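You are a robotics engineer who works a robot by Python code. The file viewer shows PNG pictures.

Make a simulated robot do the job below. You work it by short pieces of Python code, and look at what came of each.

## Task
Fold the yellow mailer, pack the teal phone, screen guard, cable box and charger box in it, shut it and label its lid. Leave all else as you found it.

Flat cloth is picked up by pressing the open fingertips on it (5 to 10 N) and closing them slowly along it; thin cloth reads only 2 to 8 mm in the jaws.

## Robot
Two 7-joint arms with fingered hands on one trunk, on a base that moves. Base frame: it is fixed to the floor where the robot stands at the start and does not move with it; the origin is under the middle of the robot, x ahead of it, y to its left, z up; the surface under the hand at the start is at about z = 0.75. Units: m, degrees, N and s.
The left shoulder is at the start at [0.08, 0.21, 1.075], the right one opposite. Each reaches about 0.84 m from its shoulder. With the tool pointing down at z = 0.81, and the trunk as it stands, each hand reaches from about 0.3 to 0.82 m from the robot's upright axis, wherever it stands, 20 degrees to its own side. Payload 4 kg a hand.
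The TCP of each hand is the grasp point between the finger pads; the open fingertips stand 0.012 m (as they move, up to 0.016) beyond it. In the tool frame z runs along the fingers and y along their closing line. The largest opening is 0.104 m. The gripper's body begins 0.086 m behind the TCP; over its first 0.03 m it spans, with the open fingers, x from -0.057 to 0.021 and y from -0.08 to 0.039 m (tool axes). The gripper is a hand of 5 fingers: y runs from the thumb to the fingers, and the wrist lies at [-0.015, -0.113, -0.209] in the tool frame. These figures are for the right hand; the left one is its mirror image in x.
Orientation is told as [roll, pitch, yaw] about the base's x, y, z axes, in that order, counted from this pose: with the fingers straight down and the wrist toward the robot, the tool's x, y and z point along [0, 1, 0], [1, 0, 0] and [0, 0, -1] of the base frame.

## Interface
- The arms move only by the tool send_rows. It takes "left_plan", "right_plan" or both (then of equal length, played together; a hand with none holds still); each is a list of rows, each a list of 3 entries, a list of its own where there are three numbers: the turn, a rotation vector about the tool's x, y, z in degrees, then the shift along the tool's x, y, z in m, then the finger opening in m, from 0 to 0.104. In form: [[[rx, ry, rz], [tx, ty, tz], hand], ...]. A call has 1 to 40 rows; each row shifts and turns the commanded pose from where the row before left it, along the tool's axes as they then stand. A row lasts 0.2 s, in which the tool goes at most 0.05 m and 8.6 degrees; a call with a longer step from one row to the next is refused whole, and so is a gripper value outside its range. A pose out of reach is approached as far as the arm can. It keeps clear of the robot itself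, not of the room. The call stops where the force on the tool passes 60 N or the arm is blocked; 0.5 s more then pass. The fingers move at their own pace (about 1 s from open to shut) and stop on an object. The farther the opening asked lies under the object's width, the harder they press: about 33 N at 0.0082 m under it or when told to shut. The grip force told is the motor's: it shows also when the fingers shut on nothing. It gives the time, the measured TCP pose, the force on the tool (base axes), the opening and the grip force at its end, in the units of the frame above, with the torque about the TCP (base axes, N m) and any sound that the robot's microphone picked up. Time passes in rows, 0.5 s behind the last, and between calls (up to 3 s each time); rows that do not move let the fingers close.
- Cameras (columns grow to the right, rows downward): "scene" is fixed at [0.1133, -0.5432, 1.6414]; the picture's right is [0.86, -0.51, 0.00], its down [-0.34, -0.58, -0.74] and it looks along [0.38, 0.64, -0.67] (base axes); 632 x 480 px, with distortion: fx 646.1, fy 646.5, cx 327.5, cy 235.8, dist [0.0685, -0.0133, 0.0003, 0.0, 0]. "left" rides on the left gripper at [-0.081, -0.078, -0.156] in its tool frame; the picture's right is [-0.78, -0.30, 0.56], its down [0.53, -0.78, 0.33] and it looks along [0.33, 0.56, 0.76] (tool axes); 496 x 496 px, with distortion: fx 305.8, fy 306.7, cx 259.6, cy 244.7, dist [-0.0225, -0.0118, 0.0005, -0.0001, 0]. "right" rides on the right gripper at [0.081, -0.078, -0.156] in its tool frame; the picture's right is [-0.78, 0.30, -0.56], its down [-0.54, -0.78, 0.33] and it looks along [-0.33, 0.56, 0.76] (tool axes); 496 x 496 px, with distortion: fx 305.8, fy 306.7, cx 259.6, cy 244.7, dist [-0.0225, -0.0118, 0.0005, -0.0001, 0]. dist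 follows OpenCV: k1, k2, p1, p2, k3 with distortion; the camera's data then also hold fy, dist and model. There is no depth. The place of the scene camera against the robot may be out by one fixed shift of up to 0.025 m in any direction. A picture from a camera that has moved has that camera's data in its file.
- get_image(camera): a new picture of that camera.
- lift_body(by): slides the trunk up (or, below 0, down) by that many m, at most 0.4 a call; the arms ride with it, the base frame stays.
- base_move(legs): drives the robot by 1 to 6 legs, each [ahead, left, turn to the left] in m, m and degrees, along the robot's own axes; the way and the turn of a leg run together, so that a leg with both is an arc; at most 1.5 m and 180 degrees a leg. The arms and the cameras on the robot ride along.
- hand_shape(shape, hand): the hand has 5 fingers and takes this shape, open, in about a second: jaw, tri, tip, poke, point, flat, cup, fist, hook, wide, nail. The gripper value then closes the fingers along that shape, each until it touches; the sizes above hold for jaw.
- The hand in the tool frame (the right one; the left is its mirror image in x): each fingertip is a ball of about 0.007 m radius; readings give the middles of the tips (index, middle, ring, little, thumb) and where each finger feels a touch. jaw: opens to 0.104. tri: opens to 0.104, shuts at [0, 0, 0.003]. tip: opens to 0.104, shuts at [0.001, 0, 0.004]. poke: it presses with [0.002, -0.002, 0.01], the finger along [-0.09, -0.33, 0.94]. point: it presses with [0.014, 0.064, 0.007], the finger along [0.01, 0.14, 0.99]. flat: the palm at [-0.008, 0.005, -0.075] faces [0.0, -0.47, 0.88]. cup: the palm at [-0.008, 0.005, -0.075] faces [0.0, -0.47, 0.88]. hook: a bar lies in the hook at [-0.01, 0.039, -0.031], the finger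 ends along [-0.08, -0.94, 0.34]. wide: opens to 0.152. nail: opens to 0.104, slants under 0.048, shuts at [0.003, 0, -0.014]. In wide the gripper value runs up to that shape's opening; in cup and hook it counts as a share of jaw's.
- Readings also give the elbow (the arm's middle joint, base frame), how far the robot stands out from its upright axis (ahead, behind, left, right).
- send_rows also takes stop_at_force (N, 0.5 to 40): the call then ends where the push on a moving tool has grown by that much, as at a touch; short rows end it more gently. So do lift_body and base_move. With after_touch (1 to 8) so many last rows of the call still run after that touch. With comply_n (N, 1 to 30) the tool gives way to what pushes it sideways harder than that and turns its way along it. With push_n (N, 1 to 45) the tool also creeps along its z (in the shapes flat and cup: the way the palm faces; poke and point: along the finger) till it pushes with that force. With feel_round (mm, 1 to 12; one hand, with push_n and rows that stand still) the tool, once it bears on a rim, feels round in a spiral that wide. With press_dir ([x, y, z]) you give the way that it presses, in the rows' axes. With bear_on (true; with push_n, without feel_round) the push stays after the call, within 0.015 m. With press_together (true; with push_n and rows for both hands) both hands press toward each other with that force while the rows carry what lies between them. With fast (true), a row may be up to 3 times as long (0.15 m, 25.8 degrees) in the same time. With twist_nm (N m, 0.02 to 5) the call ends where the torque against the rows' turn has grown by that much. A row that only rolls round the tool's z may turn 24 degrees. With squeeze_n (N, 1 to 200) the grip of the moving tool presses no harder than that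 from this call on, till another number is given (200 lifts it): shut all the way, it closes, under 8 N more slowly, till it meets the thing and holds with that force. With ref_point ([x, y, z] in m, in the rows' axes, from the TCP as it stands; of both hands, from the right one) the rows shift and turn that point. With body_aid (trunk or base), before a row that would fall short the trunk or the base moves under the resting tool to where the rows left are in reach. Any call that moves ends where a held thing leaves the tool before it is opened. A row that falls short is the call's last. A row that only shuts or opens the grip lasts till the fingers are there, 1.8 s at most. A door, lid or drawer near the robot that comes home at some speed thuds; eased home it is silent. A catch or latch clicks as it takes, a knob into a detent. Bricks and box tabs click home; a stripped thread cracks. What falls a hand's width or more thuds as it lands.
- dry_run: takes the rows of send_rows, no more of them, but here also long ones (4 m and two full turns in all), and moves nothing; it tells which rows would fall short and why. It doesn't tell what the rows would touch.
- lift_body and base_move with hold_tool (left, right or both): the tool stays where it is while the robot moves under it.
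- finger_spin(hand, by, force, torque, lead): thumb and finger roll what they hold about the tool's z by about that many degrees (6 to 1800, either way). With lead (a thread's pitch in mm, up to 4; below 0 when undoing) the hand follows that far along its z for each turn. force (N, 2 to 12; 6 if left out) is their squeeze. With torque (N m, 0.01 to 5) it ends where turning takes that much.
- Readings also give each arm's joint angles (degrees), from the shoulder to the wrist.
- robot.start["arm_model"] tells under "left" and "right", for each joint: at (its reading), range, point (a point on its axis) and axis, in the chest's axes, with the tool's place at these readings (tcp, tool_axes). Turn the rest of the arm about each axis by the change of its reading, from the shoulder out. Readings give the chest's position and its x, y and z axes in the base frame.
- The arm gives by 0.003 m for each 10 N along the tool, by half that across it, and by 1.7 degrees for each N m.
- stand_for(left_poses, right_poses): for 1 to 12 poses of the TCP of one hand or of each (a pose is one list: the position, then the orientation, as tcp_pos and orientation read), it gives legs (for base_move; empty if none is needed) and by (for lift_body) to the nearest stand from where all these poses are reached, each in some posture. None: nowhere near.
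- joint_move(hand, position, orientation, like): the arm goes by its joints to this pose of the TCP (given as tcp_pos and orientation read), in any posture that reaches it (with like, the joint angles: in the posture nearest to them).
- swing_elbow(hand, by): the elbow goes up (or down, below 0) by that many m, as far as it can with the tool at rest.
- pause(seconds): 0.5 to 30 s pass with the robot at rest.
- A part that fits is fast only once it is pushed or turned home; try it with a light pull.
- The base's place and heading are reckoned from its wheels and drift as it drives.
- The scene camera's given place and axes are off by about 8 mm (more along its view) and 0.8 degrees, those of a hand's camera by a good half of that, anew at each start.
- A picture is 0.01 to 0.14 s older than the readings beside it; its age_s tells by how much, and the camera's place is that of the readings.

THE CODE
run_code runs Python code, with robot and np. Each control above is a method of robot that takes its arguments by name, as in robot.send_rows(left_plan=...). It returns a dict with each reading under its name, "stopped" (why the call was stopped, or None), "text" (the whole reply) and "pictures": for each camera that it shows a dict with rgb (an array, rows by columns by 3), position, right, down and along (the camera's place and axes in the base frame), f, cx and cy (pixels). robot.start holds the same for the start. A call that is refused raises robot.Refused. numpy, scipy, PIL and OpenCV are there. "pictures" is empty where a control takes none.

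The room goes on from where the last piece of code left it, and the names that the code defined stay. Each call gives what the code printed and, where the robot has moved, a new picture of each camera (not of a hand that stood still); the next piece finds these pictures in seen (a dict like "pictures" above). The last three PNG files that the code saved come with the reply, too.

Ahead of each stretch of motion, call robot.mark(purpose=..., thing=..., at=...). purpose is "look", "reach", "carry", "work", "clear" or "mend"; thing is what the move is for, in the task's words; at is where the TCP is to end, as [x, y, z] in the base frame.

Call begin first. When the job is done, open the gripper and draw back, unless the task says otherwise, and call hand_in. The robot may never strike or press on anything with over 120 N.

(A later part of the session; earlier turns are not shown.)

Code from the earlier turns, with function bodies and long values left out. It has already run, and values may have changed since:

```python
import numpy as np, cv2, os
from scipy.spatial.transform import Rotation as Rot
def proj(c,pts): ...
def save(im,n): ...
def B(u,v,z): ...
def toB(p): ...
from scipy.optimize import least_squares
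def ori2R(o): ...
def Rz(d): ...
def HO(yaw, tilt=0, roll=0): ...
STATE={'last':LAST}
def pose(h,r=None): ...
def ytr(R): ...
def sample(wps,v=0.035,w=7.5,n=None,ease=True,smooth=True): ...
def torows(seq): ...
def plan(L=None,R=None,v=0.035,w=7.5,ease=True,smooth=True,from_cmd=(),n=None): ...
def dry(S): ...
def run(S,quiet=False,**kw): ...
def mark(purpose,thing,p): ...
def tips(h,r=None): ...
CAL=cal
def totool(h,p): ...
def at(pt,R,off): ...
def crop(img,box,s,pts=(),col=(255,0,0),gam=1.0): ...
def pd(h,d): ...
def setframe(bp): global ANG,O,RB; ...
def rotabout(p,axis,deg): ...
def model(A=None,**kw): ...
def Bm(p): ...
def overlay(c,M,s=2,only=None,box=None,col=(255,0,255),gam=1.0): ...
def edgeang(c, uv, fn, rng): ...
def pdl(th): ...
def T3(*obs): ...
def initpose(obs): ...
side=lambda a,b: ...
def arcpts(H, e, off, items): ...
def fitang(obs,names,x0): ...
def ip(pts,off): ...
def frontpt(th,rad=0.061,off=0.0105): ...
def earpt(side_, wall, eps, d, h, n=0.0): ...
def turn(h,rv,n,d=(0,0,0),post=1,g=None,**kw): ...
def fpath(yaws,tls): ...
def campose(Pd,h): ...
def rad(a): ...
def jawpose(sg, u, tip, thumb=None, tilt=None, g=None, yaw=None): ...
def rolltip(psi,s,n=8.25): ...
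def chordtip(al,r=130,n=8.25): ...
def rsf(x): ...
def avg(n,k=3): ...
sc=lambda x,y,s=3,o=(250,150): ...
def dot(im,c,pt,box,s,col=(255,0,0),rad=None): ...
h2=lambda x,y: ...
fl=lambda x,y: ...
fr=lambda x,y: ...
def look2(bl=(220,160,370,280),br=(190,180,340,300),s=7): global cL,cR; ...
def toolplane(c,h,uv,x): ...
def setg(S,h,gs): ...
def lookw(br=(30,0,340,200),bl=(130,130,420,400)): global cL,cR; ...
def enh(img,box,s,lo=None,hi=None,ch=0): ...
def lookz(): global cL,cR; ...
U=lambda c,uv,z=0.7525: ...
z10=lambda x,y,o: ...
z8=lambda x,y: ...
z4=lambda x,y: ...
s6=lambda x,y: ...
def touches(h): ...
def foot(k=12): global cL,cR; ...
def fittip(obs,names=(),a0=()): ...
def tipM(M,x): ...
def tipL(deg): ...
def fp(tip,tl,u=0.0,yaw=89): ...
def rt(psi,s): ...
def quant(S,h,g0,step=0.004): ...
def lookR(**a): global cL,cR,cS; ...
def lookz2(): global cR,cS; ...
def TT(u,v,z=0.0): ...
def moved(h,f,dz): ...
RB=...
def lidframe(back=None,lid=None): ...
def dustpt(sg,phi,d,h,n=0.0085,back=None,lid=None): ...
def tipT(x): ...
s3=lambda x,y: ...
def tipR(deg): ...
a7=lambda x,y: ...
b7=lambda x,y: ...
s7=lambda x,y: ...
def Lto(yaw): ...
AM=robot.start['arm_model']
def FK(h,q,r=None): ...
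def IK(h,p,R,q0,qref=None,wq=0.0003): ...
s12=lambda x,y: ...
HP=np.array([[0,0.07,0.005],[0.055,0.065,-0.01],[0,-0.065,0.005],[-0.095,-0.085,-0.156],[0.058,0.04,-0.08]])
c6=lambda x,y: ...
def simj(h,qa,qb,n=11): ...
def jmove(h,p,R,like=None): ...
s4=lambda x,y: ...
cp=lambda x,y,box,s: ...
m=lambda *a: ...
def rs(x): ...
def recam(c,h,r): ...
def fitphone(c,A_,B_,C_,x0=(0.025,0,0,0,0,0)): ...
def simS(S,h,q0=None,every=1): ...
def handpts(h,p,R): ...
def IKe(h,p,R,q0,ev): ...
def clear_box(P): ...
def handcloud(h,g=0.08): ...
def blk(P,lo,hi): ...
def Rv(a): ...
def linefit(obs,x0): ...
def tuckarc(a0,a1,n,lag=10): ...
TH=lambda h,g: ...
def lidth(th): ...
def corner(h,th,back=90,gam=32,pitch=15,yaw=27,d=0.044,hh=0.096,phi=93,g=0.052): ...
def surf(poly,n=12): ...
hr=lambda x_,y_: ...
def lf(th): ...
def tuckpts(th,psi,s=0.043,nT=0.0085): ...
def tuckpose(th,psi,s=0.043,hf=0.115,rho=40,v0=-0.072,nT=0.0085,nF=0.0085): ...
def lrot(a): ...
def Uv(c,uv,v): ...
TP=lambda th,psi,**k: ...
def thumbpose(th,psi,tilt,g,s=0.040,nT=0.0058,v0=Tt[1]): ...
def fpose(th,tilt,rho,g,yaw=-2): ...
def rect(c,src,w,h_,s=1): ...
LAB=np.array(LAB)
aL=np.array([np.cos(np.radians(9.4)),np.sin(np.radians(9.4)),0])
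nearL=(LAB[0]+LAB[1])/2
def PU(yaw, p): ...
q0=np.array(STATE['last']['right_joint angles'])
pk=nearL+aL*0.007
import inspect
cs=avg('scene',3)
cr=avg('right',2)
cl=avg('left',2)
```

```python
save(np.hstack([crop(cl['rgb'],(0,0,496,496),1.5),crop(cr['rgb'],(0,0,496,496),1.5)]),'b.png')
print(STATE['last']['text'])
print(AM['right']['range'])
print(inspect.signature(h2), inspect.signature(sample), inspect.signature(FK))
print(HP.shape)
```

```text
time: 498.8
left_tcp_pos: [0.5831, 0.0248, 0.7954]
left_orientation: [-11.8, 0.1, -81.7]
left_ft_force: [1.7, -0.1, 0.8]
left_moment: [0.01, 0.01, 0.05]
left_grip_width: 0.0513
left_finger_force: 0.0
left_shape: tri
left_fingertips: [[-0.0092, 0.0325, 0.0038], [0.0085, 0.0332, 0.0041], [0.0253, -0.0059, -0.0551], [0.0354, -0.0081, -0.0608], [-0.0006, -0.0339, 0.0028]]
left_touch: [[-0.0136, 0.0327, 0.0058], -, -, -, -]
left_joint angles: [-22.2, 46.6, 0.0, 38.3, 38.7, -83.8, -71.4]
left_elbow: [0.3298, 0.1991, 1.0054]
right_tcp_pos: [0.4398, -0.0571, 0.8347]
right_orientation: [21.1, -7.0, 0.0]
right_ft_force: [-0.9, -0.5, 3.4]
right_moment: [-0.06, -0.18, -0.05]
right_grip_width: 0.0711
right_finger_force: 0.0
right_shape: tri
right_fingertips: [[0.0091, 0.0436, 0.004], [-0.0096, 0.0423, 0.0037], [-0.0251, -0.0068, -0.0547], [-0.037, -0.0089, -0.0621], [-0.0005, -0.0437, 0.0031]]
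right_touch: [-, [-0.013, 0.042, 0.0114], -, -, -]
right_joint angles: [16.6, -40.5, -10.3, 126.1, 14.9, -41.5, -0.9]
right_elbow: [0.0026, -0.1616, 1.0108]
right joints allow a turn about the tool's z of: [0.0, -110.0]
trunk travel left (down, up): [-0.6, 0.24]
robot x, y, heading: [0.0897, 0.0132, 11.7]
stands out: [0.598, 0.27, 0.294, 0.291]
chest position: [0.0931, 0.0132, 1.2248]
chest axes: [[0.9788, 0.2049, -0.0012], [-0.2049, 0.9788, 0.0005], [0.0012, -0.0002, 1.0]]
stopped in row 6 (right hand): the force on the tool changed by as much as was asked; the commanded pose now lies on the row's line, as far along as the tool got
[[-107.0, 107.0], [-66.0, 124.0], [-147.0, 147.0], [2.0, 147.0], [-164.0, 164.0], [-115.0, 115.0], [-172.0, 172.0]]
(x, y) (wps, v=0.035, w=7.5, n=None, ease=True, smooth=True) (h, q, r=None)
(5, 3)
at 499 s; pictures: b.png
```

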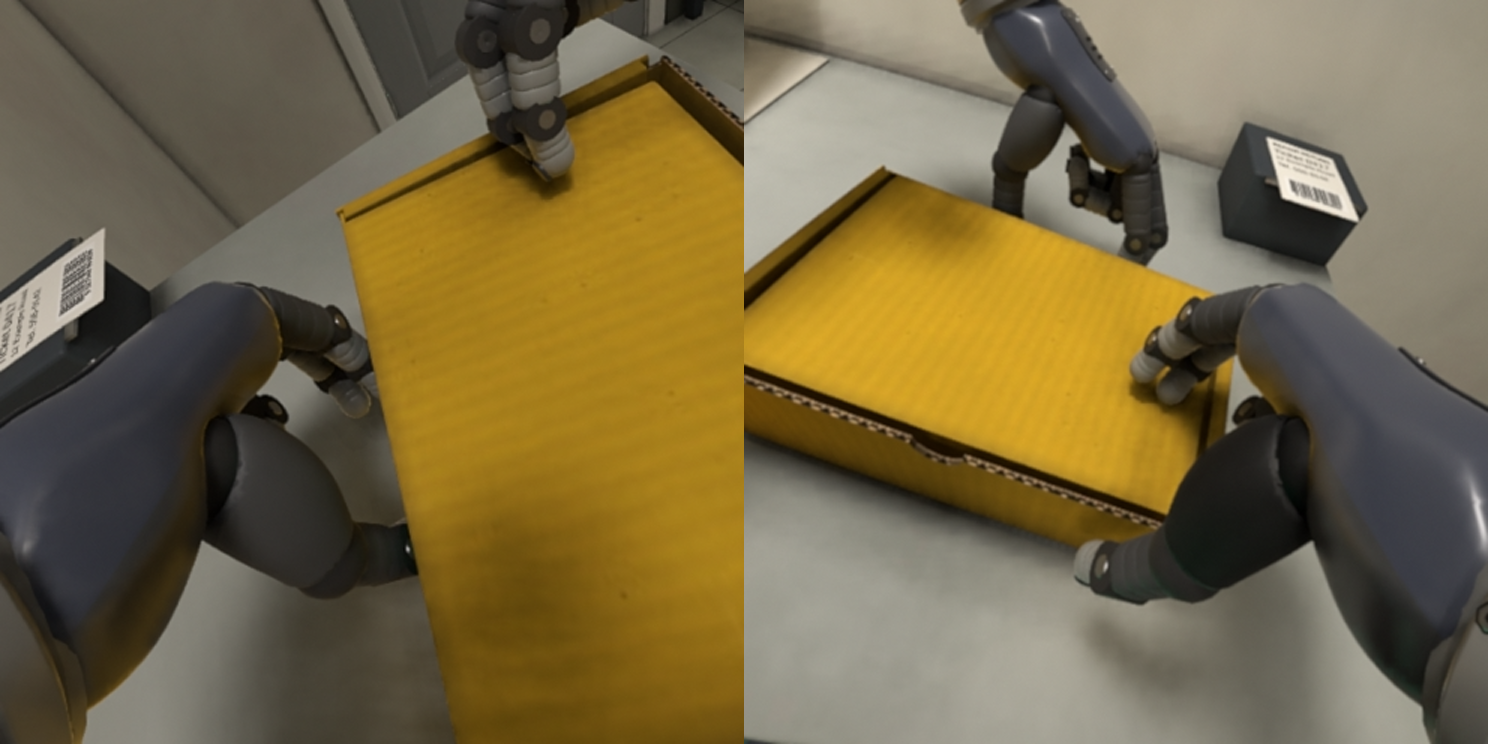

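```python
q0=np.array(STATE['last']['right_joint angles'])
rng=np.random.default_rng(0); rg=np.array(AM['right']['range'])
def fam(h,p,R,n=40):
    out=[]
    rg=np.array(AM[h]['range'])
    for i in range(n):
        s=np.array([rng.uniform(-30,50),rng.uniform(-40,40),rng.uniform(-60,60),rng.uniform(60,120),rng.uniform(-160,160),rng.uniform(-90,90),rng.uniform(-170,170)])
        q,e=IK(h,p,R,s,qref=np.r_[10,0,0,90,s[4]*0.7,0,s[6]*0.7],wq=0.0002)
        if e<0.01 and not any(abs(q-o).max()<25 for o in out): out.append(q)
    return out
for d in (0,25,-20):
    Rp=PU(9.4+d,5); pp=at(nearL+aL*0.009,Rp,[0,0,0.0035])
    Rq=PU(d,15); pq=m(-52,-21,850)
    print('delta',d)
    for nm,p,R in (('pick',pp,Rp),('place',pq,Rq)):
        for q in fam('right',p,R,25):
            print('  ',nm,np.round(q).astype(int),'elb',np.round(FK('right',q)[2][3]*1000))
print(np.round(np.array(FK('right',q0)[2])*1000))
```

```text
delta 0
   pick [  64   23  -72   80   15  -41 -171] elb [-242. -287.  946.]
   pick [  6  11   7  80  12 -45 161] elb [-252. -180.  927.]
   place [-105   85  146  116    3  -15  110] elb [-426.   84. 1218.]
   place [   3  -26  -45  116  -46  -70 -131] elb [-435. -215.  962.]
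   place [ 12 -31 -49 116 131  66  45] elb [-456. -193.  973.]
   place [ 51 -64 -48 116 129  31   8] elb [-510.  -15. 1107.]
   place [ -22  -19  -29  116  -41  -79 -121] elb [-383. -253.  946.]
delta 25
   pick [  4  21  30  71  33 -66 113] elb [-203. -166.  938.]
   pick [  59   74 -129   71  -14    3  -84] elb [-112. -415. 1153.]
   pick [ 27  19  -3  71  41 -61 120] elb [-218. -209.  934.]
   pick [  59   74 -129   71  163   -3   99] elb [-112. -416. 1153.]
   pick [  43   20  -26   71 -134   57  -55] elb [-224. -240.  937.]
   pick [ -16   62  113   71  163   72 -113] elb [ -57.  -51. 1094.]
   place [ -32  -31   -7  124  -20  -58 -153] elb [-417. -299.  976.]
   place [ 60 -65 -35 124   3 -45 115] elb [-480.   21. 1113.]
   place [  6 -37 -27 124 163  52   2] elb [-487. -208.  997.]
delta -20
   pick [-52  32  82  78 -25 -36 171] elb [-234.  -38.  969.]
   pick [ -4  13   6  78 160  46  26] elb [-244. -171.  928.]
   pick [  13   13  -15   78  -19  -48 -149] elb [-241. -193.  929.]
   pick [-39  71 128  78  -3 -24  87] elb [-112.   40. 1141.]
   pick [-45  62 117  78 -13 -25 113] elb [-150.   45. 1092.]
   pick [  33   78 -137   78 -163   50  123] elb [ -25. -317. 1178.]
   place [ 57 -65 -57 106  95  40  51] elb [-491.    7. 1108.]
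   place [-25  -4 -35 106 -41 -99 -99] elb [-315. -215.  926.]
   place [-19  -4 -40 106 139  99  80] elb [-318. -214.  927.]
   place [  40  -38  -70  106  -67  -70 -120] elb [-464. -106.  991.]
[[-292. -185. 1295.]
 [-292. -185. 1225.]
 [-350. -178. 1156.]
 [-500. -163. 1009.]
 [-403. -163. 1023.]
 [-200. -158. 1009.]
 [-151. -140.  963.]]
at 499 s; pictures: none, as the robot has not moved
```

```python
pR,RR=pose('right'); pL,RL=pose('left')
RLh=HO(-80,0,0)
S=plan(R=[(pR+m(0,0,22),RR),(pR+m(2,-2,48),RR),(m(-42,-86,905),RR)],
       L=[(pL+m(8,0,12),RL),(m(103,6,850),RL),(m(80,45,895),HO(-81,0,-6)),(m(35,95,900),RLh)],v=0.025)
S=setg(S,'left',lambda i:0.052 if i<6 else 0.040)
S=setg(S,'right',lambda i:0.072)
dry(S)
for i,(a,b) in enumerate(zip(S['left'],S['right'])): print(i,np.round(a[0]*1000),ytr(a[1]),a[2],np.round(b[0]*1000))
mark('clear','yellow mailer lid',m(-42,-86,905))
r=run(S)
```

```text
9 rows; every row is in reach
left fingertips at the last pose, as now bent (base frame): [[0.526, 0.082, 0.895], [0.544, 0.085, 0.895], [0.551, 0.127, 0.954], [0.561, 0.13, 0.96], [0.521, 0.148, 0.896]]
right fingertips at the last pose, as now bent (base frame): [[0.501, -0.057, 0.908], [0.5, -0.074, 0.901], [0.446, -0.11, 0.945], [0.444, -0.124, 0.947], [0.414, -0.066, 0.896]]
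0 [ 87.   2. 795.] [-83.9  -0.1 -11.8] 0.052 [-59. -74. 835.]
1 [ 94.   2. 805.] [-83.9  -0.1 -11.8] 0.052 [-59. -74. 840.]
2 [100.   3. 828.] [-83.9  -0.1 -11.8] 0.052 [-59. -74. 849.]
3 [103.   6. 852.] [-83.8  -0.1 -11.6] 0.052 [-59. -74. 859.]
4 [ 98.  17. 873.] [-82.7  -0.1  -9.5] 0.052 [-59. -75. 869.]
5 [ 88.  32. 889.] [-81.8  -0.1  -7.6] 0.052 [-58. -75. 878.]
6 [ 76.  51. 896.] [-80.9  -0.   -5.2] 0.04 [-56. -77. 888.]
7 [ 60.  69. 899.] [-80.5  -0.   -3. ] 0.04 [-51. -80. 896.]
8 [ 44.  87. 900.] [-80.2  -0.   -0.9] 0.04 [-45. -84. 902.]
9 [ 35.  95. 900.] [-80.  -0.   0.] 0.04 [-42. -86. 905.]
t 501.6 stopped: None
left p [ 37.3  94.8 900.7] ytr [-80.    0.2  -0.1] F [-0.  -0.3 -0.4] M [-0.   -0.01 -0.03] g 0.041 0.1 q [ -13   30    1   87   37 -104  -64] elb [-0.23  0.22  0.96]
right p [-40.5 -82.6 902.6] ytr [-1.9  6.2 20.9] F [0.  0.2 0.3] M [-0.01 -0.01 -0.01] g 0.0721 0.0 q [ 19 -32 -11 137  13 -62   4] elb [-0.46 -0.16  0.98]
   >> left joints allow a turn about the tool's z of: [140.0, -250.0]
   >> right joints allow a turn about the tool's z of: [60.0, -90.0]
at 502 s; pictures: scene, right, left
```

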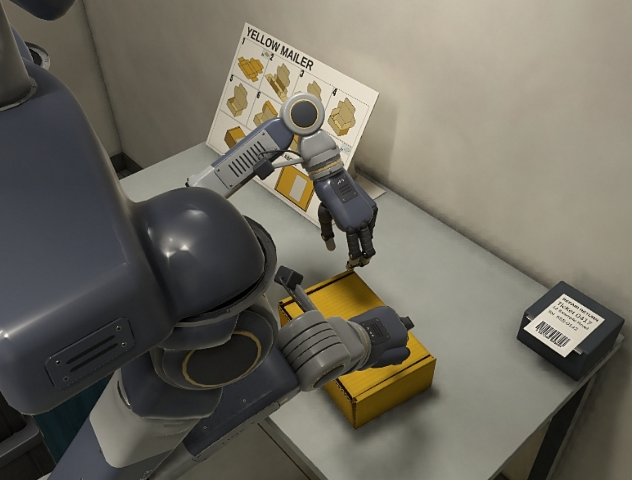

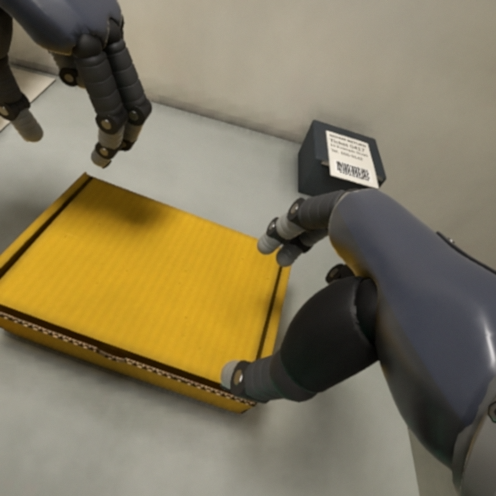

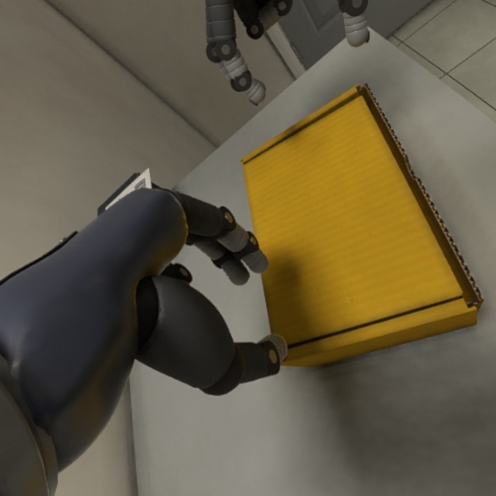

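```python
cs=avg('scene',4); cr=avg('right',3); cl=avg('left',3)
save(crop(cl['rgb'],(230,70,496,380),4,gam=0.8),'a.png')
save(crop(cr['rgb'],(0,160,310,430),4,gam=0.8),'b.png')
save(crop(cs['rgb'],(200,110,390,240),6),'c.png')
```

```text
at 502 s; pictures: a.png, b.png, c.png
```

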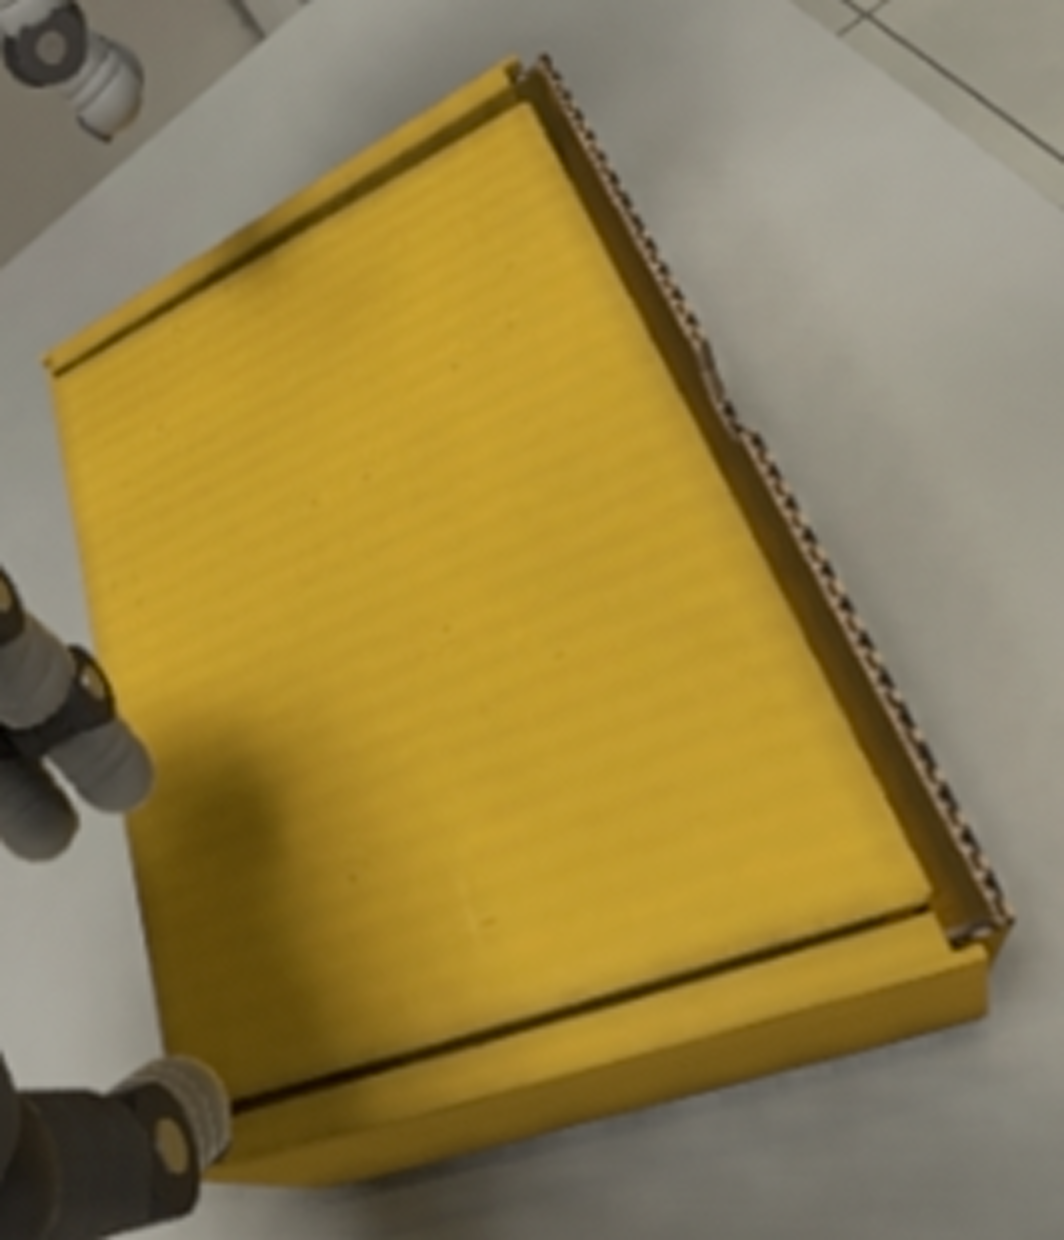

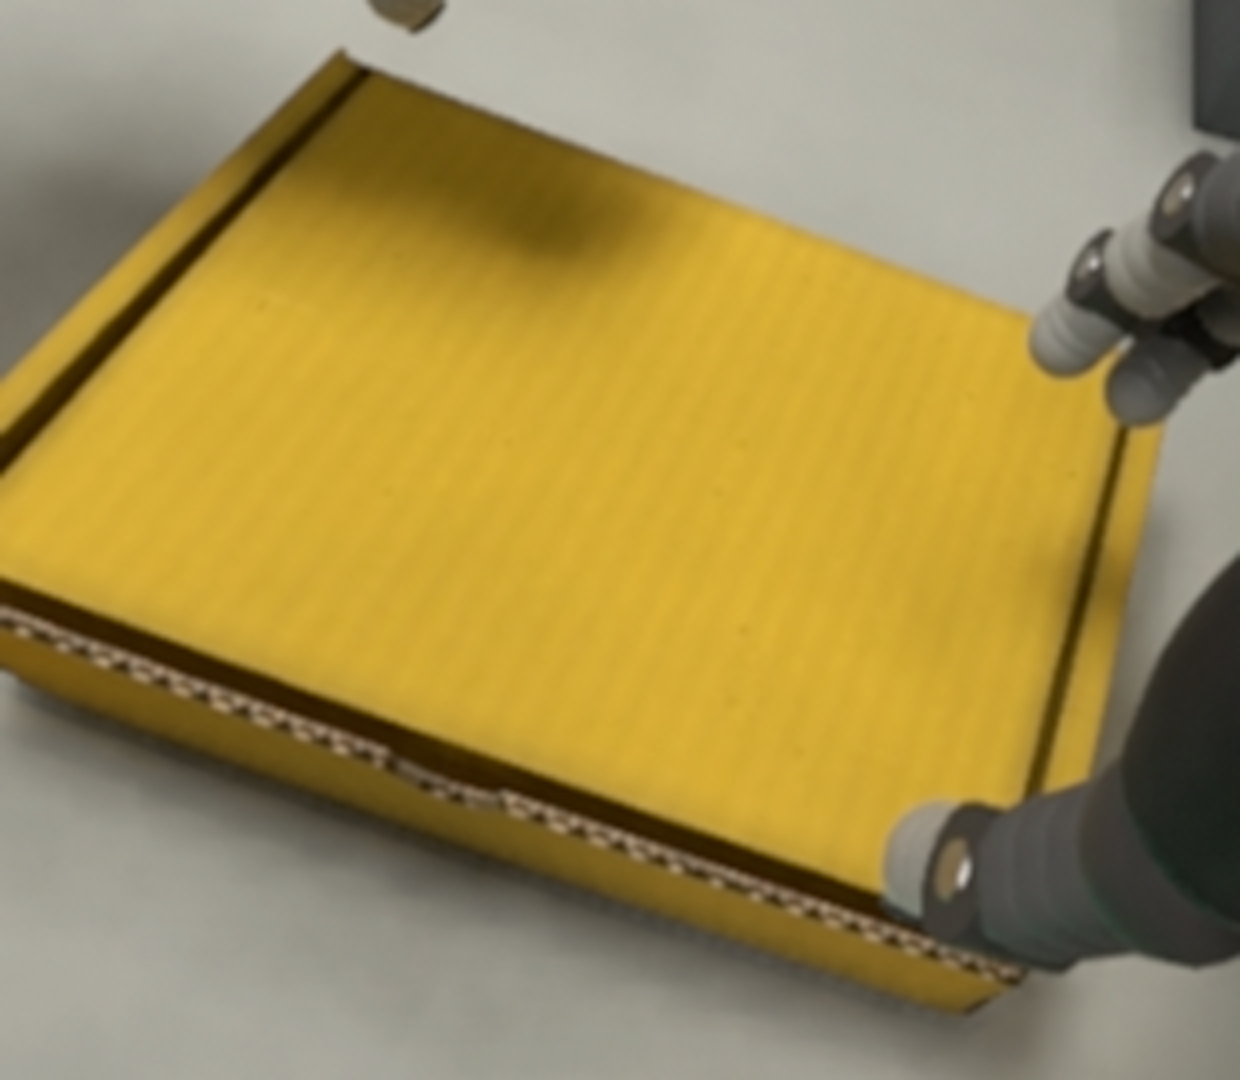

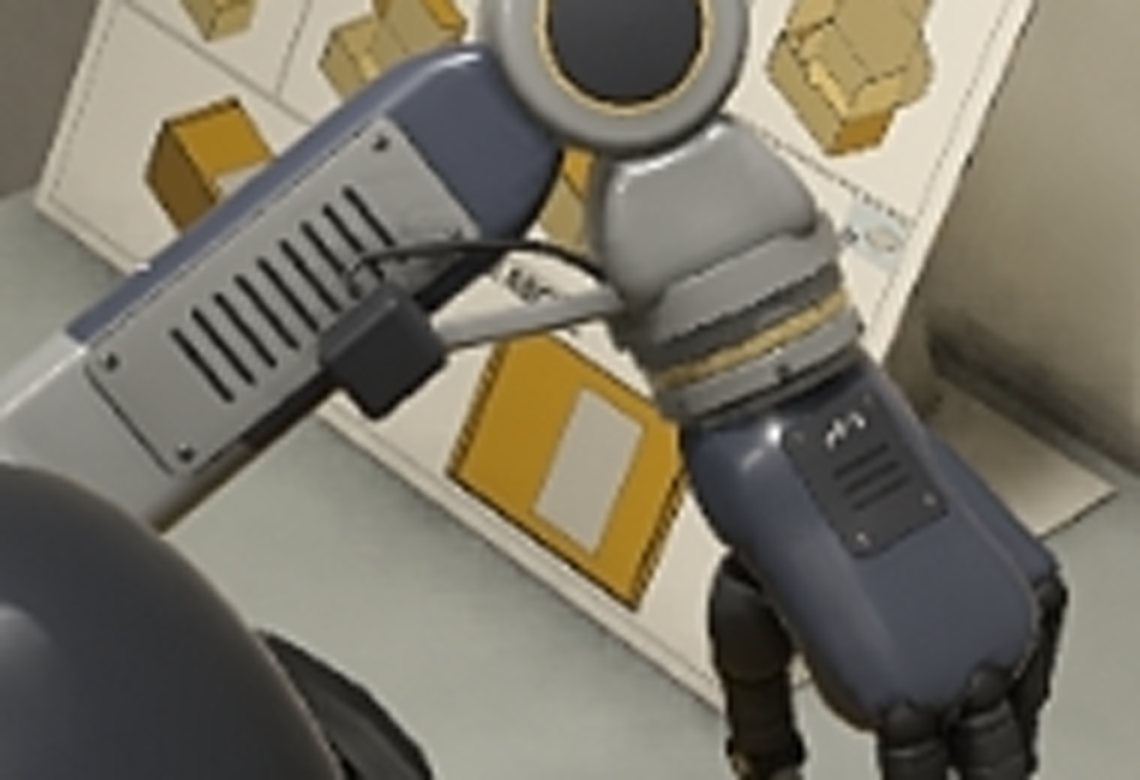

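```python
f=lambda x,y:cp(x,y,(230,70),4); g_=lambda x,y:cp(x,y,(0,160),4)
for nm,uv,z in (('lidBR',f(55,377),.826),('lidFR',f(525,100),.822),('lidFL',f(932,900),.822),('sideBR',f(43,360),.827),('sideFR',f(513,58),.827),('sideFL',f(985,950),.827),('frontR',f(545,57),.825),('frontL',f(1012,918),.825),('botFL',f(987,1015),.752)):
    print(nm,U(cl,uv,z))
for nm,uv,z in (('lidBL',g_(372,70),.826),('sideBL',g_(341,50),.827),('frontR',g_(1022,975),.825),('botFR',g_(965,1012),.752),('lidfront',g_(0,577),.822),('lidfront',g_(880,895),.822),('lidback',g_(1030,322),.826),('lidright',g_(1120,428),.826),('lidright',g_(1028,795),.822)):
    print(nm,U(cr,uv,z))
T3((cl,f(545,57)),(cr,g_(1022,975)))
T3((cl,f(718,398)),(cr,g_(445,792)))
# reach path
D=-15
Rp=PU(9.4+D,5); pick=at(nearL+aL*0.010,Rp,[0,0,0.0035]); pre=pick-Rp[:,2]*0.05; pre[2]=pick[2]
q0=np.array(STATE['last']['right_joint angles'])
qp,e=IK('right',pre,Rp,np.array([13,13,-15,78,-19,-48,-149.]));print(qp,e)
def cloud(p,R,g=0.05): return p+handcloud('right',g)@R.T
for fr in np.linspace(0,1,11):
    p_,R_,J=FK('right',q0+(qp-q0)*fr); P_=cloud(p_,R_)
    over=P_[(abs(P_[:,0])<0.095)&(abs(P_[:,1])<0.135)]
    print(round(fr,1),np.round(p_*1000),ytr(R_),'minz',round(P_[:,2].min()*1000),'overbox',None if len(over)==0 else round(over[:,2].min()*1000),'v',round(P_[:,1].min()*1000),round(P_[:,1].max()*1000),'wrist',np.round(J[5]*1000))
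```

```text
lidBR [  68.7 -106.   826. ]
lidFR [ -75.6 -103.3  822. ]
lidFL [-73.1 109.  822. ]
sideBR [  71.2 -114.1  827. ]
sideFR [ -77.5 -113.1  827. ]
sideFL [-76.3 119.6 827. ]
frontR [ -84.  -109.3  825. ]
frontL [-81.9 115.9 825. ]
botFL [-76.2 118.7 752. ]
lidBL [ 70.6 104.4 826. ]
sideBL [ 72.5 113.8 827. ]
frontR [ -82.8 -114.   825. ]
botFR [ -77.4 -118.1  752. ]
lidfront [-75.1  91.7 822. ]
lidfront [-76.6 -84.1 822. ]
lidback [ 68.2 -77.6 826. ]
lidright [  45.6 -107.6  826. ]
lidright [ -48.9 -107.5  822. ]
[ -83.2 -114.3  821.4] [[-1.3, 0.2], [-1.0, 1.5]]
[-8.20e+01 -6.00e-01  8.17e+02] [[1.4, -0.2], [1.1, -1.1]]
[  14.85980877    2.96924621  -14.0991802    89.1857558   -14.26680573
  -46.0376268  -159.70361428] 0.0001227355730767782
0.0 [-43. -84. 904.] [-1.8  6.4 21.1] minz 894 overbox 894 v -171 -42 wrist [-180. -169. 1079.]
0.1 [ -27. -100.  878.] [11.4  9.4  6.4] minz 867 overbox 867 v -185 -39 wrist [-163. -167. 1063.]
0.2 [  -9. -118.  857.] [25.2  8.4 -8.6] minz 847 overbox 859 v -196 -45 wrist [-145. -164. 1047.]
0.3 [  12. -136.  841.] [ 38.4   3.5 -22.7] minz 834 overbox 838 v -200 -58 wrist [-128. -161. 1033.]
0.4 [  36. -152.  830.] [ 50.1  -4.9 -35. ] minz 820 overbox 820 v -199 -74 wrist [-110. -158. 1019.]
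0.5 [  61. -166.  823.] [ 60.2 -15.8 -45.4] minz 805 overbox 805 v -202 -85 wrist [ -92. -155. 1006.]
0.6 [  89. -177.  821.] [ 69.1 -28.5 -53.8] minz 795 overbox 807 v -213 -89 wrist [ -73. -153.  994.]
0.7 [ 116. -183.  820.] [ 77.4 -42.6 -60.5] minz 788 overbox 810 v -222 -84 wrist [ -55. -150.  983.]
0.8 [ 144. -185.  822.] [ 86.2 -57.6 -64.8] minz 784 overbox None v -246 -87 wrist [ -37. -147.  973.]
0.9 [ 171. -183.  824.] [ 99.7 -72.9 -63.3] minz 784 overbox None v -259 -96 wrist [ -18. -145.  964.]
1.0 [ 196. -177.  824.] [174.4 -85.    0. ] minz 785 overbox None v -260 -111 wrist [  -0. -143.  955.]
at 502 s; pictures: none, as the robot has not moved
```

```python
from scipy.interpolate import CubicSpline
pR,RR=pose('right')
fr=np.array([0,0.25,0.5,0.75,1.0])
Pw=np.array([pR,m(10,-130,908),m(75,-178,895),m(140,-192,862),pre])
cspl=CubicSpline(fr,Pw)
n=26
tt=np.linspace(0,1,n+1); 
vel=np.minimum(1,np.minimum((np.arange(n)+0.7)/2.5,(n-np.arange(n)-0.3)/2.5)); ss=np.r_[0,np.cumsum(vel)]/vel.sum()
R00=FK('right',q0)[1]
seq=[]
for s in ss:
    R_=FK('right',q0+(qp-q0)*s)[1]
    corr_=Rot.from_rotvec(Rot.from_matrix(RR@R00.T).as_rotvec()*(1-s)).as_matrix()
    seq.append((cspl(s),corr_@R_,0.072 if s<0.3 else (0.05 if s<0.6 else 0.032)))
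S={'right':seq}
rows=torows(seq); print(max(np.linalg.norm(r[0]) for r in rows),max(np.linalg.norm(r[1]) for r in rows))
for i,(p_,R_,g__) in enumerate(seq):
    if i%2==0:
        P_=cloud(p_,R_,g__); over=P_[(abs(P_[:,0])<0.10)&(abs(P_[:,1])<0.14)]
        print(i,np.round(p_*1000),'minz',round(P_[:,2].min()*1000),'overbox',None if len(over)==0 else round(over[:,2].min()*1000),'maxv',np.round(P_[P_[:,1].argmax()]*1000),'maxu',round(P_[:,0].max()*1000))
simS(S,'right',every=3)
S2={'right':seq+[(pre+(pick-pre)*k/2,Rp,0.032) for k in (1,2)]}
dry(S2)
# go on to the place pose
Rq=PU(D,15); 
S3={'right':S2['right']+[(pick+m(-60,-10,30),Rp,0.032),(m(50,-90,880),PU(-10,10),0.032),(m(-50,-20,850),Rq,0.032)]}
dry(S3)
```

```text
8.188479471794503 0.013990918268648418
0 [-40. -83. 903.] minz 892 overbox 892 maxv [-150.  -40. 1058.] maxu 9
2 [-34. -88. 904.] minz 893 overbox 893 maxv [-122.  -37. 1056.] maxu 15
4 [ -18. -103.  907.] minz 894 overbox 894 maxv [-124.  -38. 1040.] maxu 29
6 [  -0. -121.  908.] minz 896 overbox 911 maxv [-129.  -46. 1050.] maxu 45
8 [  20. -139.  907.] minz 899 overbox 905 maxv [-128.  -61. 1027.] maxu 60
10 [  42. -157.  904.] minz 896 overbox 896 maxv [ 21. -81. 962.] maxu 78
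12 [  64. -172.  899.] minz 884 overbox 884 maxv [ 28. -91. 939.] maxu 97
14 [  86. -183.  891.] minz 869 overbox 884 maxv [  36. -103.  912.] maxu 114
16 [ 108. -190.  880.] minz 857 overbox 884 maxv [ 98. -98. 940.] maxu 127
18 [ 130. -192.  868.] minz 841 overbox 856 maxv [102. -93. 907.] maxu 139
20 [ 150. -191.  855.] minz 826 overbox None maxv [105. -92. 872.] maxu 153
22 [ 170. -187.  842.] minz 811 overbox 950 maxv [107. -96. 837.] maxu 176
24 [ 188. -181.  830.] minz 797 overbox None maxv [ 111. -106.  806.] maxu 195
26 [ 196. -177.  824.] minz 793 overbox None maxv [ 109. -111.  913.] maxu 204
0 [-40. -83. 903.] [-1.9  6.2 20.9] [ 19 -31 -12 136  11 -62   5] 0.0 step 1
3 [-27. -95. 906.] [8.9 8.9 9. ] [ 16 -24 -11 136   8 -67  -4] 0.0 step 5
6 [  -0. -121.  908.] [26.1  8.  -9.8] [ 12 -16  -8 133   6 -73 -24] 0.0 step 7
9 [  31. -148.  906.] [ 42.3   0.9 -26.9] [ 10 -10  -6 129   4 -74 -46] 0.0 step 8
12 [  64. -172.  899.] [ 56.1 -11.1 -41.2] [  9  -6  -4 123   2 -72 -69] 0.0 step 8
15 [  97. -187.  886.] [ 67.7 -26.5 -52.5] [  8  -4  -3 116   0 -67 -92] 0.0 step 7
18 [ 130. -192.  868.] [ 78.2 -44.  -60.9] [   6   -2   -3  109   -4  -61 -114] 0.0 step 7
21 [ 160. -189.  849.] [ 89.9 -62.9 -65.3] [   6    0   -3  100   -8  -54 -134] 0.0 step 7
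24 [ 188. -181.  830.] [122.3 -81.6 -47.6] [   5    2   -4   92  -13  -48 -154] 0.0 step 7
28 rows; every row is in reach
right fingertips at the last pose, as now bent (base frame): [[0.747, -0.164, 0.782], [0.748, -0.146, 0.781], [0.695, -0.127, 0.837], [0.689, -0.115, 0.839], [0.754, -0.156, 0.868]]
31 rows; every row is in reach
right fingertips at the last pose, as now bent (base frame): [[0.437, -0.012, 0.808], [0.441, 0.006, 0.808], [0.401, 0.031, 0.872], [0.398, 0.044, 0.876], [0.46, -0.008, 0.893]]
at 502 s; pictures: scene
```

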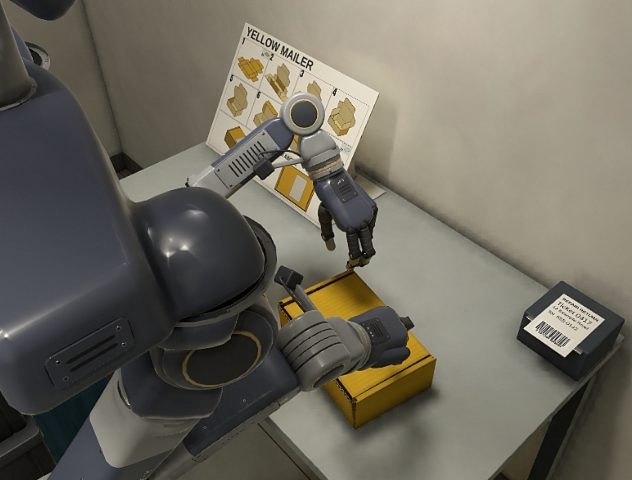

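```python
pre=pick-Rp[:,2]*0.036; pre[2]=pick[2]
Pw=np.array([pR,m(14,-132,908),m(85,-180,895),m(152,-193,862),pre]); cspl=CubicSpline(fr,Pw)
seq=[(cspl(s),R_,g__) for s,(p_,R_,g__) in zip(ss,seq)]
S={'right':seq}
mark('reach','label',pick)
r=run(S)
print(np.round(pick*1000,1), np.round(tips('right')*1000,1))
```

```text
t 507.9 stopped: None
right p [ 207.9 -179.6  825.3] ytr [168.2 -84.9  -6.4] F [ 1.   0.2 -0.1] M [ 0.01  0.01 -0.01] g 0.0337 0.0 q [   5    5   -3   88  -12  -46 -162] elb [-0.29 -0.18  0.93]
   >> right joints allow a turn about the tool's z of: [30.0, -140.0]
[ 245.5 -182.   824.2] [[ 209.5 -188.3  801.4]
 [ 210.1 -170.4  802.6]
 [ 154.8 -150.   837.9]
 [ 150.2 -138.5  839.5]
 [ 212.8 -180.2  848.8]]
at 508 s; pictures: scene, right
```

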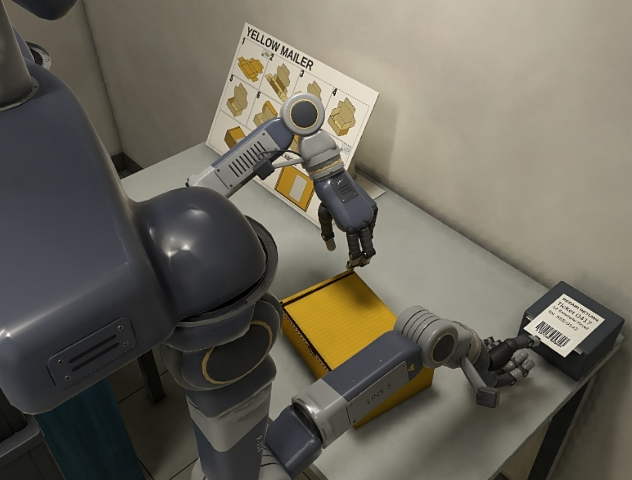

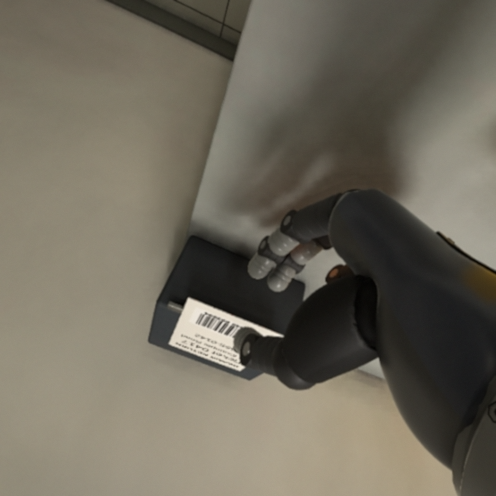

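```python
cs=avg('scene',4); cr=avg('right',4); cl=avg('left',3)
tp=tips('right')
def ov(c,box,s,extra=None,gam=1.0):
    pts=list(proj(c,Bm(LAB)))+list(proj(c,Bm(tp[[0,1,4]])))
    if extra is not None: pts+=list(proj(c,Bm(np.array(extra))))
    return crop(c['rgb'],box,s,pts=pts,gam=gam)
save(ov(cr,(140,225,320,390),6,gam=0.7),'a.png')
save(ov(cs,(480,275,632,395),7,gam=0.8),'b.png')
save(ov(cl,(60,60,260,260),5,gam=0.8),'c.png')
```

```text
at 508 s; pictures: a.png, b.png, c.png
```

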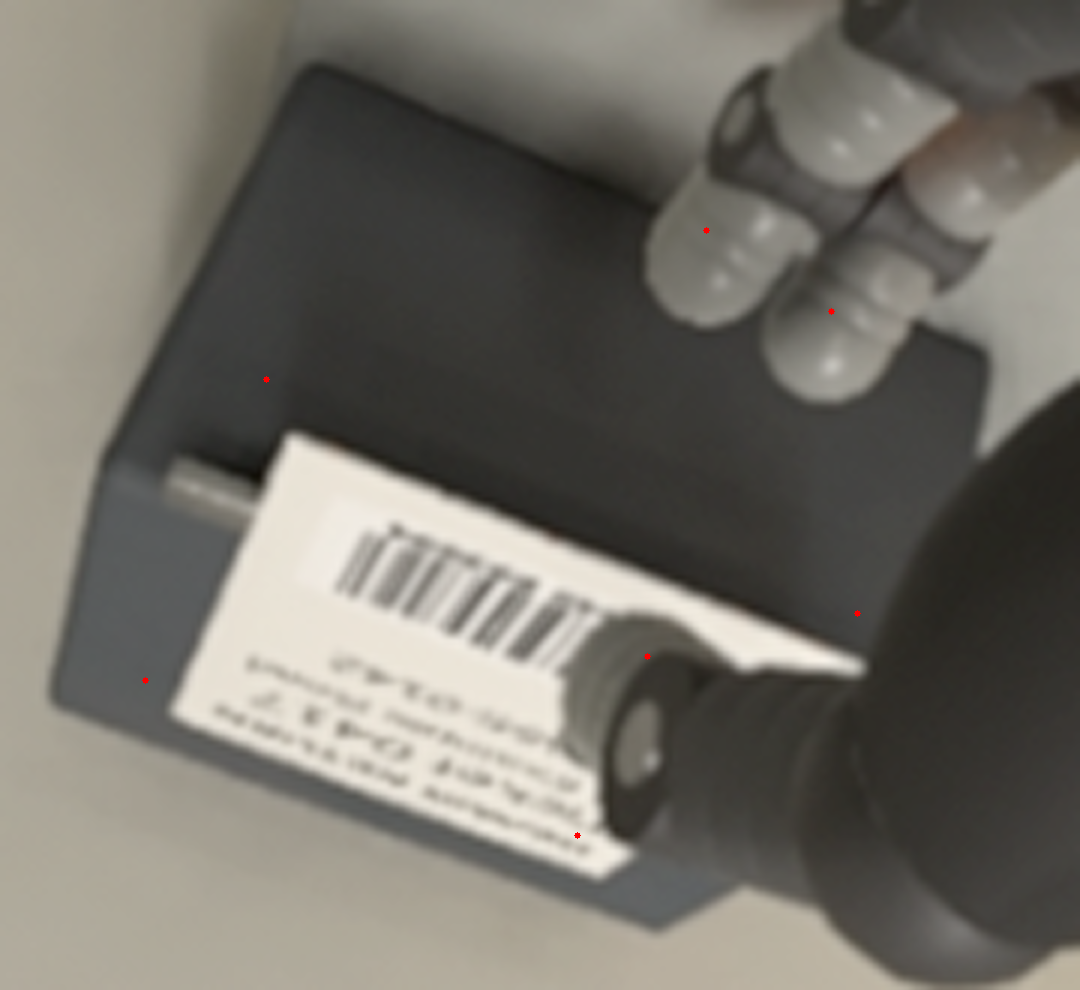

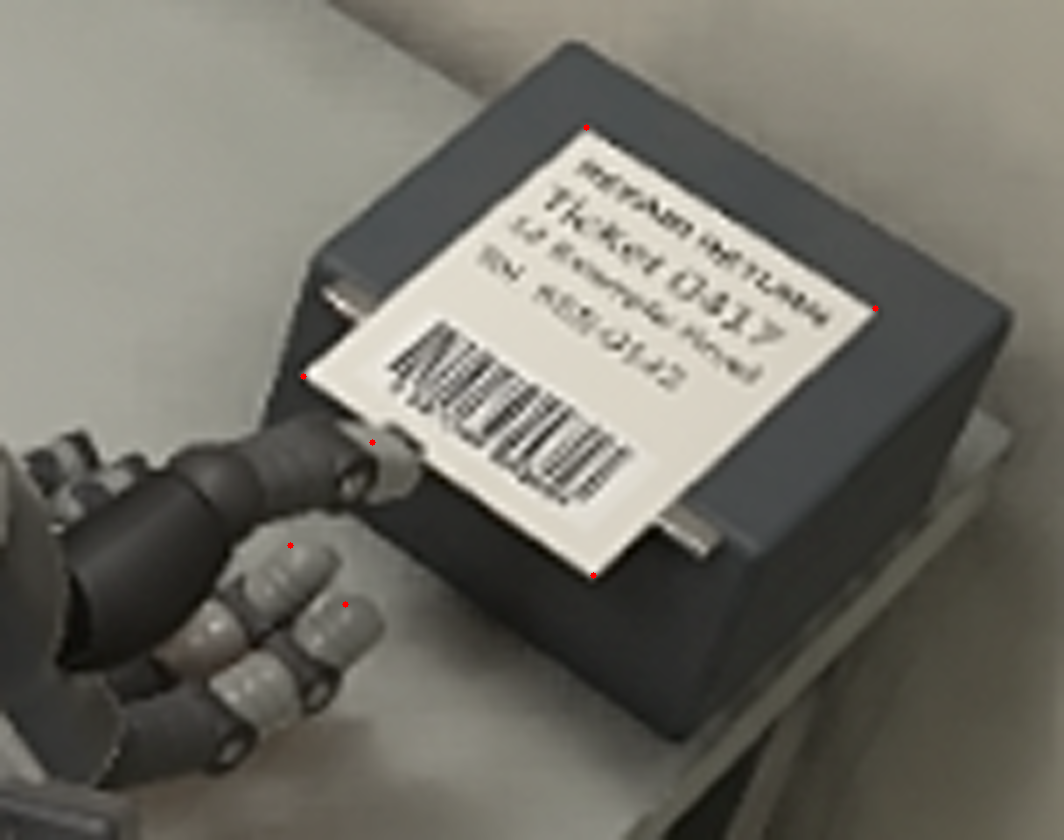

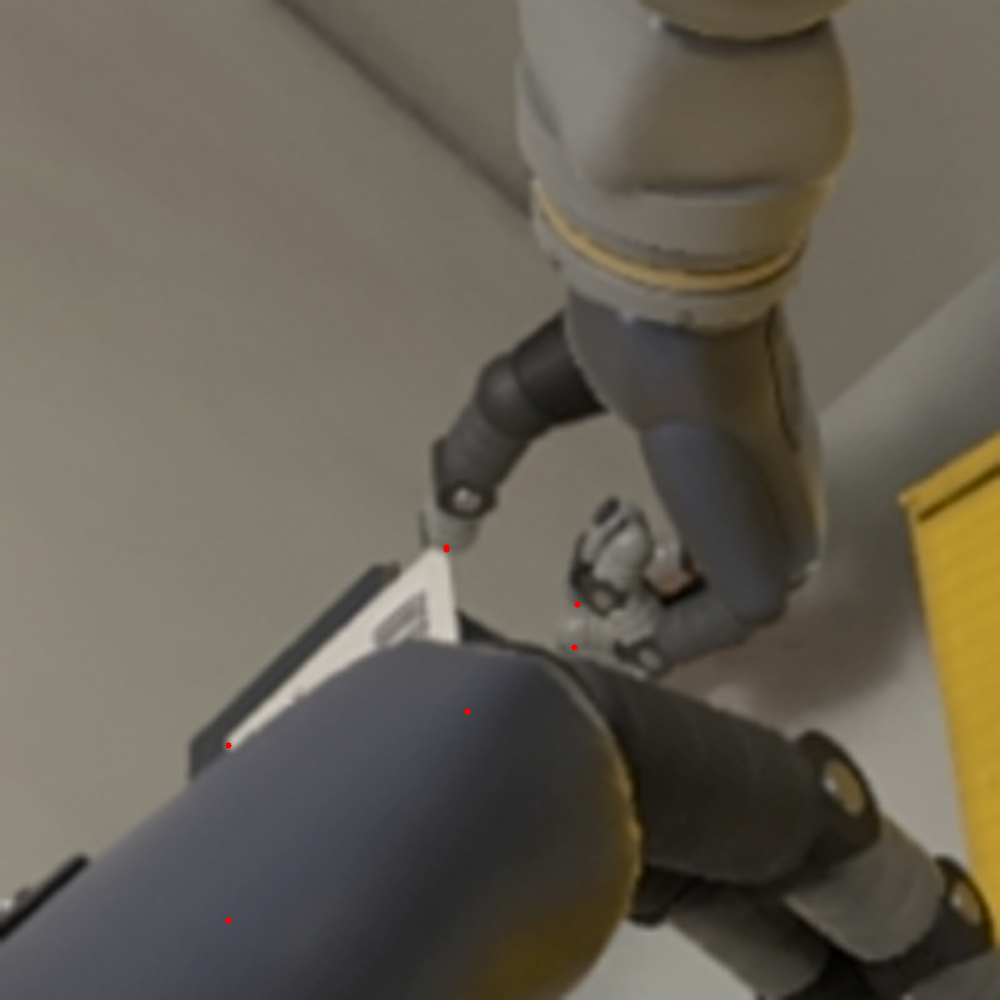

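```python
raw=robot.get_image(camera='right')
print([k for k in raw.keys()])
print({k:raw[k] for k in raw if k.startswith('right_')})
```

```text
['stopped', 'text', 'taken', 'pictures']
{}
at 508 s; pictures: none, as the robot has not moved
```

```python
print(raw['text'][:600]); print(CAL)
rc=raw['pictures']['right']; sc=seen['right']
lastr=STATE['last']
print(lastr.get('pictures',{}).keys())
def camM(c): return np.array([c['right'],c['down'],c['along']]).T
# camera mount in tool frame from the start
st=robot.start; c0=st['pictures']['right']; Rt0=ori2R(st['right_orientation']); pt0=np.array(st['right_tcp_pos'])
Mr=Rt0.T@camM(c0); tr=Rt0.T@(np.array(c0['position'])-pt0); print(np.round(Mr,3),tr)
def hpose(c,Mm=Mr,t=tr):
    Rb=camM(c)@Mm.T; pb=np.array(c['position'])-Rb@t; return toB(pb),RB.T@Rb
pn,Rn=hpose(rc); print(np.round(pn*1000,1),np.round(Rot.from_matrix(Rp.T@Rn).as_rotvec(degrees=True),2))
print(np.round(pose('right')[0]*1000,1),np.round(Rot.from_matrix(Rp.T@pose('right')[1]).as_rotvec(degrees=True),2), np.round(pre*1000,1))
```

```text
taken
{'left': array([ 3.84390317e-03, -1.33907616e-06, -1.99967320e-03, -9.98051140e-03,
        2.64646881e-03, -2.22336222e-03]), 'right': array([-7.80927403e-05, -2.35070457e-04, -4.78613835e-03,  3.85118116e-03,
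       -8.66815167e-04, -1.01325295e-02]), 'scene': array([-0.00048194, -0.00401666, -0.01029739,  0.00443799, -0.00166367,
       -0.00261521]), 'odo': array([ 0.00196028, -0.00093516,  0.00399702])}
dict_keys([])
[[-0.776 -0.534 -0.335]
 [ 0.295 -0.777  0.555]
 [-0.557  0.332  0.761]] [ 0.08029542 -0.07721114 -0.15500586]
[ 207.7 -181.6  826.8] [-0.07 -0.1   0.55]
[ 207.9 -179.6  825.3] [-0.07 -0.22  0.55] [ 209.9 -178.5  824.2]
at 508 s; pictures: none, as the robot has not moved
```

```python
a_=lambda x,y:cp(x,y,(140,225),6); b_=lambda x,y:cp(x,y,(480,275),7); c_=lambda x,y:cp(x,y,(60,60),5)
ph,Rh=hpose(rc)
tl=np.array(STATE['last']['right_fingertips'])
def movecam(c,dp,dr,p0):
    Q=Rot.from_rotvec(RB@dr).as_matrix(); P0=B(*p0); cc=dict(c)
    cc['position']=P0+Q@(np.array(c['position'])-P0)+RB@dp
    for k in ('right','down','along'): cc[k]=Q@np.array(c[k])
    return cc
def res(x):
    dp,dr,dl,ez=x[:3],x[3:6],x[6:9],x[9]
    L=LAB+dl; c2=movecam(cr,dp,dr,ph)
    T=ph+dp+((tl+np.array([0,0,ez]))@Rh.T)@Rot.from_rotvec(dr).as_matrix().T
    uv=proj(c2,Bm(L)); r=[]
    r+=list(uv[1]-a_(291,432))+list(uv[2]-a_(171,713))+list(uv[3]-a_(600,880))
    d=uv[0]-uv[1]; nn=np.array([-d[1],d[0]])/np.linalg.norm(d); r.append(nn@(np.array(a_(862,662))-uv[1]))
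    us=proj(cs,Bm(L)); r+=list((us-np.array([b_(303,377),b_(594,576),b_(877,309),b_(586,128)])).ravel()*1.5)
    ul=proj(cl,Bm(L)); r+=list((ul[1]-c_(443,545))*0.7)+list((ul[2]-c_(227,745))*0.7)
    ut=proj(cs,Bm(T[[0,1,4]])); r+=list((ut-np.array([b_(352,622),b_(308,570),b_(392,470)])).ravel()*0.7)
    ut=proj(cl,Bm(T[[4]])); r+=list((ut[0]-c_(450,522))*0.5)
    r+=list(dp/0.01)+list(dr/0.012)+list(dl/0.003)+[ez/0.003]
    return np.array(r)
s=least_squares(res,np.zeros(10)); print(np.round(s.x[:3]*1000,1),np.round(np.degrees(s.x[3:6]),2),np.round(s.x[6:]*1000,1)); print(np.round(s.fun,1))
cov=np.linalg.inv(s.jac.T@s.jac); 
Jr=np.zeros((3,10)); Jr[:,:3]=-np.eye(3); Jr[:,6:9]=np.eye(3); print('sd',np.sqrt(np.diag(Jr@cov@Jr.T))*1000)
print('real tcp',np.round((ph+s.x[:3])*1000,1),'label near',np.round((nearL+s.x[6:9])*1000,1))
# right camera only: tips as seen against tips as read
T=ph+tl@Rh.T; print(proj(cr,Bm(T[[0,1,4]])), [a_(705,268),a_(828,340),a_(640,690)])
```

```text
[-2.3 -5.3 -2.7] [-0.54 -0.06 -0.49] [-0.7 -0.3  1.1  0.4]
[ 0.  -0.1 -0.4  0.9 -0.2 -0.9  0.6  0.1 -0.3 -0.1 -0.2 -0.3 -0.3  0.2
 -0.4  0.3 -0.1 -0.1 -0.3  1.   1.3 -0.1  0.6 -0.4  0.2  0.5  0.9 -0.2
 -0.5 -0.3 -0.8 -0.1 -0.7 -0.2 -0.1  0.4  0.1]
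sd [2.80177884 0.78428586 1.47545213]
real tcp [ 205.4 -186.9  824.1] label near [ 238.5 -184.2  825. ]
[[254.39067573 263.18331314]
 [275.37646003 276.88085224]
 [244.02860239 334.81242846]] [(257.0, 269.1666666666667), (277.5, 281.1666666666667), (246.16666666666669, 339.5)]
at 508 s; pictures: none, as the robot has not moved
```

```python
p,R=pose('right')
d=m(37.5,4.3,1.2)
mark('reach','label',p+d)
S=plan(R=[(p+d,R,0.032)],v=0.012); print(len(S['right']))
r=run(S)
cs=avg('scene',4); cr=avg('right',4); cl=avg('left',3)
save(crop(cr['rgb'],(140,225,320,390),6,gam=0.7),'a.png')
save(crop(cs['rgb'],(480,275,632,395),7,gam=0.8),'b.png')
save(crop(cl['rgb'],(60,60,260,260),5,gam=0.8),'c.png')
```

```text
6
t 509.2 stopped: None
right p [ 245.1 -176.2  826.6] ytr [168.  -85.1  -6.5] F [-0.  -0.1  0.3] M [ 0.01 -0.04  0.01] g 0.0337 0.0 q [   5   12   -3   81  -12  -46 -162] elb [-0.25 -0.18  0.93]
   >> right joints allow a turn about the tool's z of: [40.0, -150.0]
at 509 s; pictures: scene, right, a.png, b.png, c.png
```

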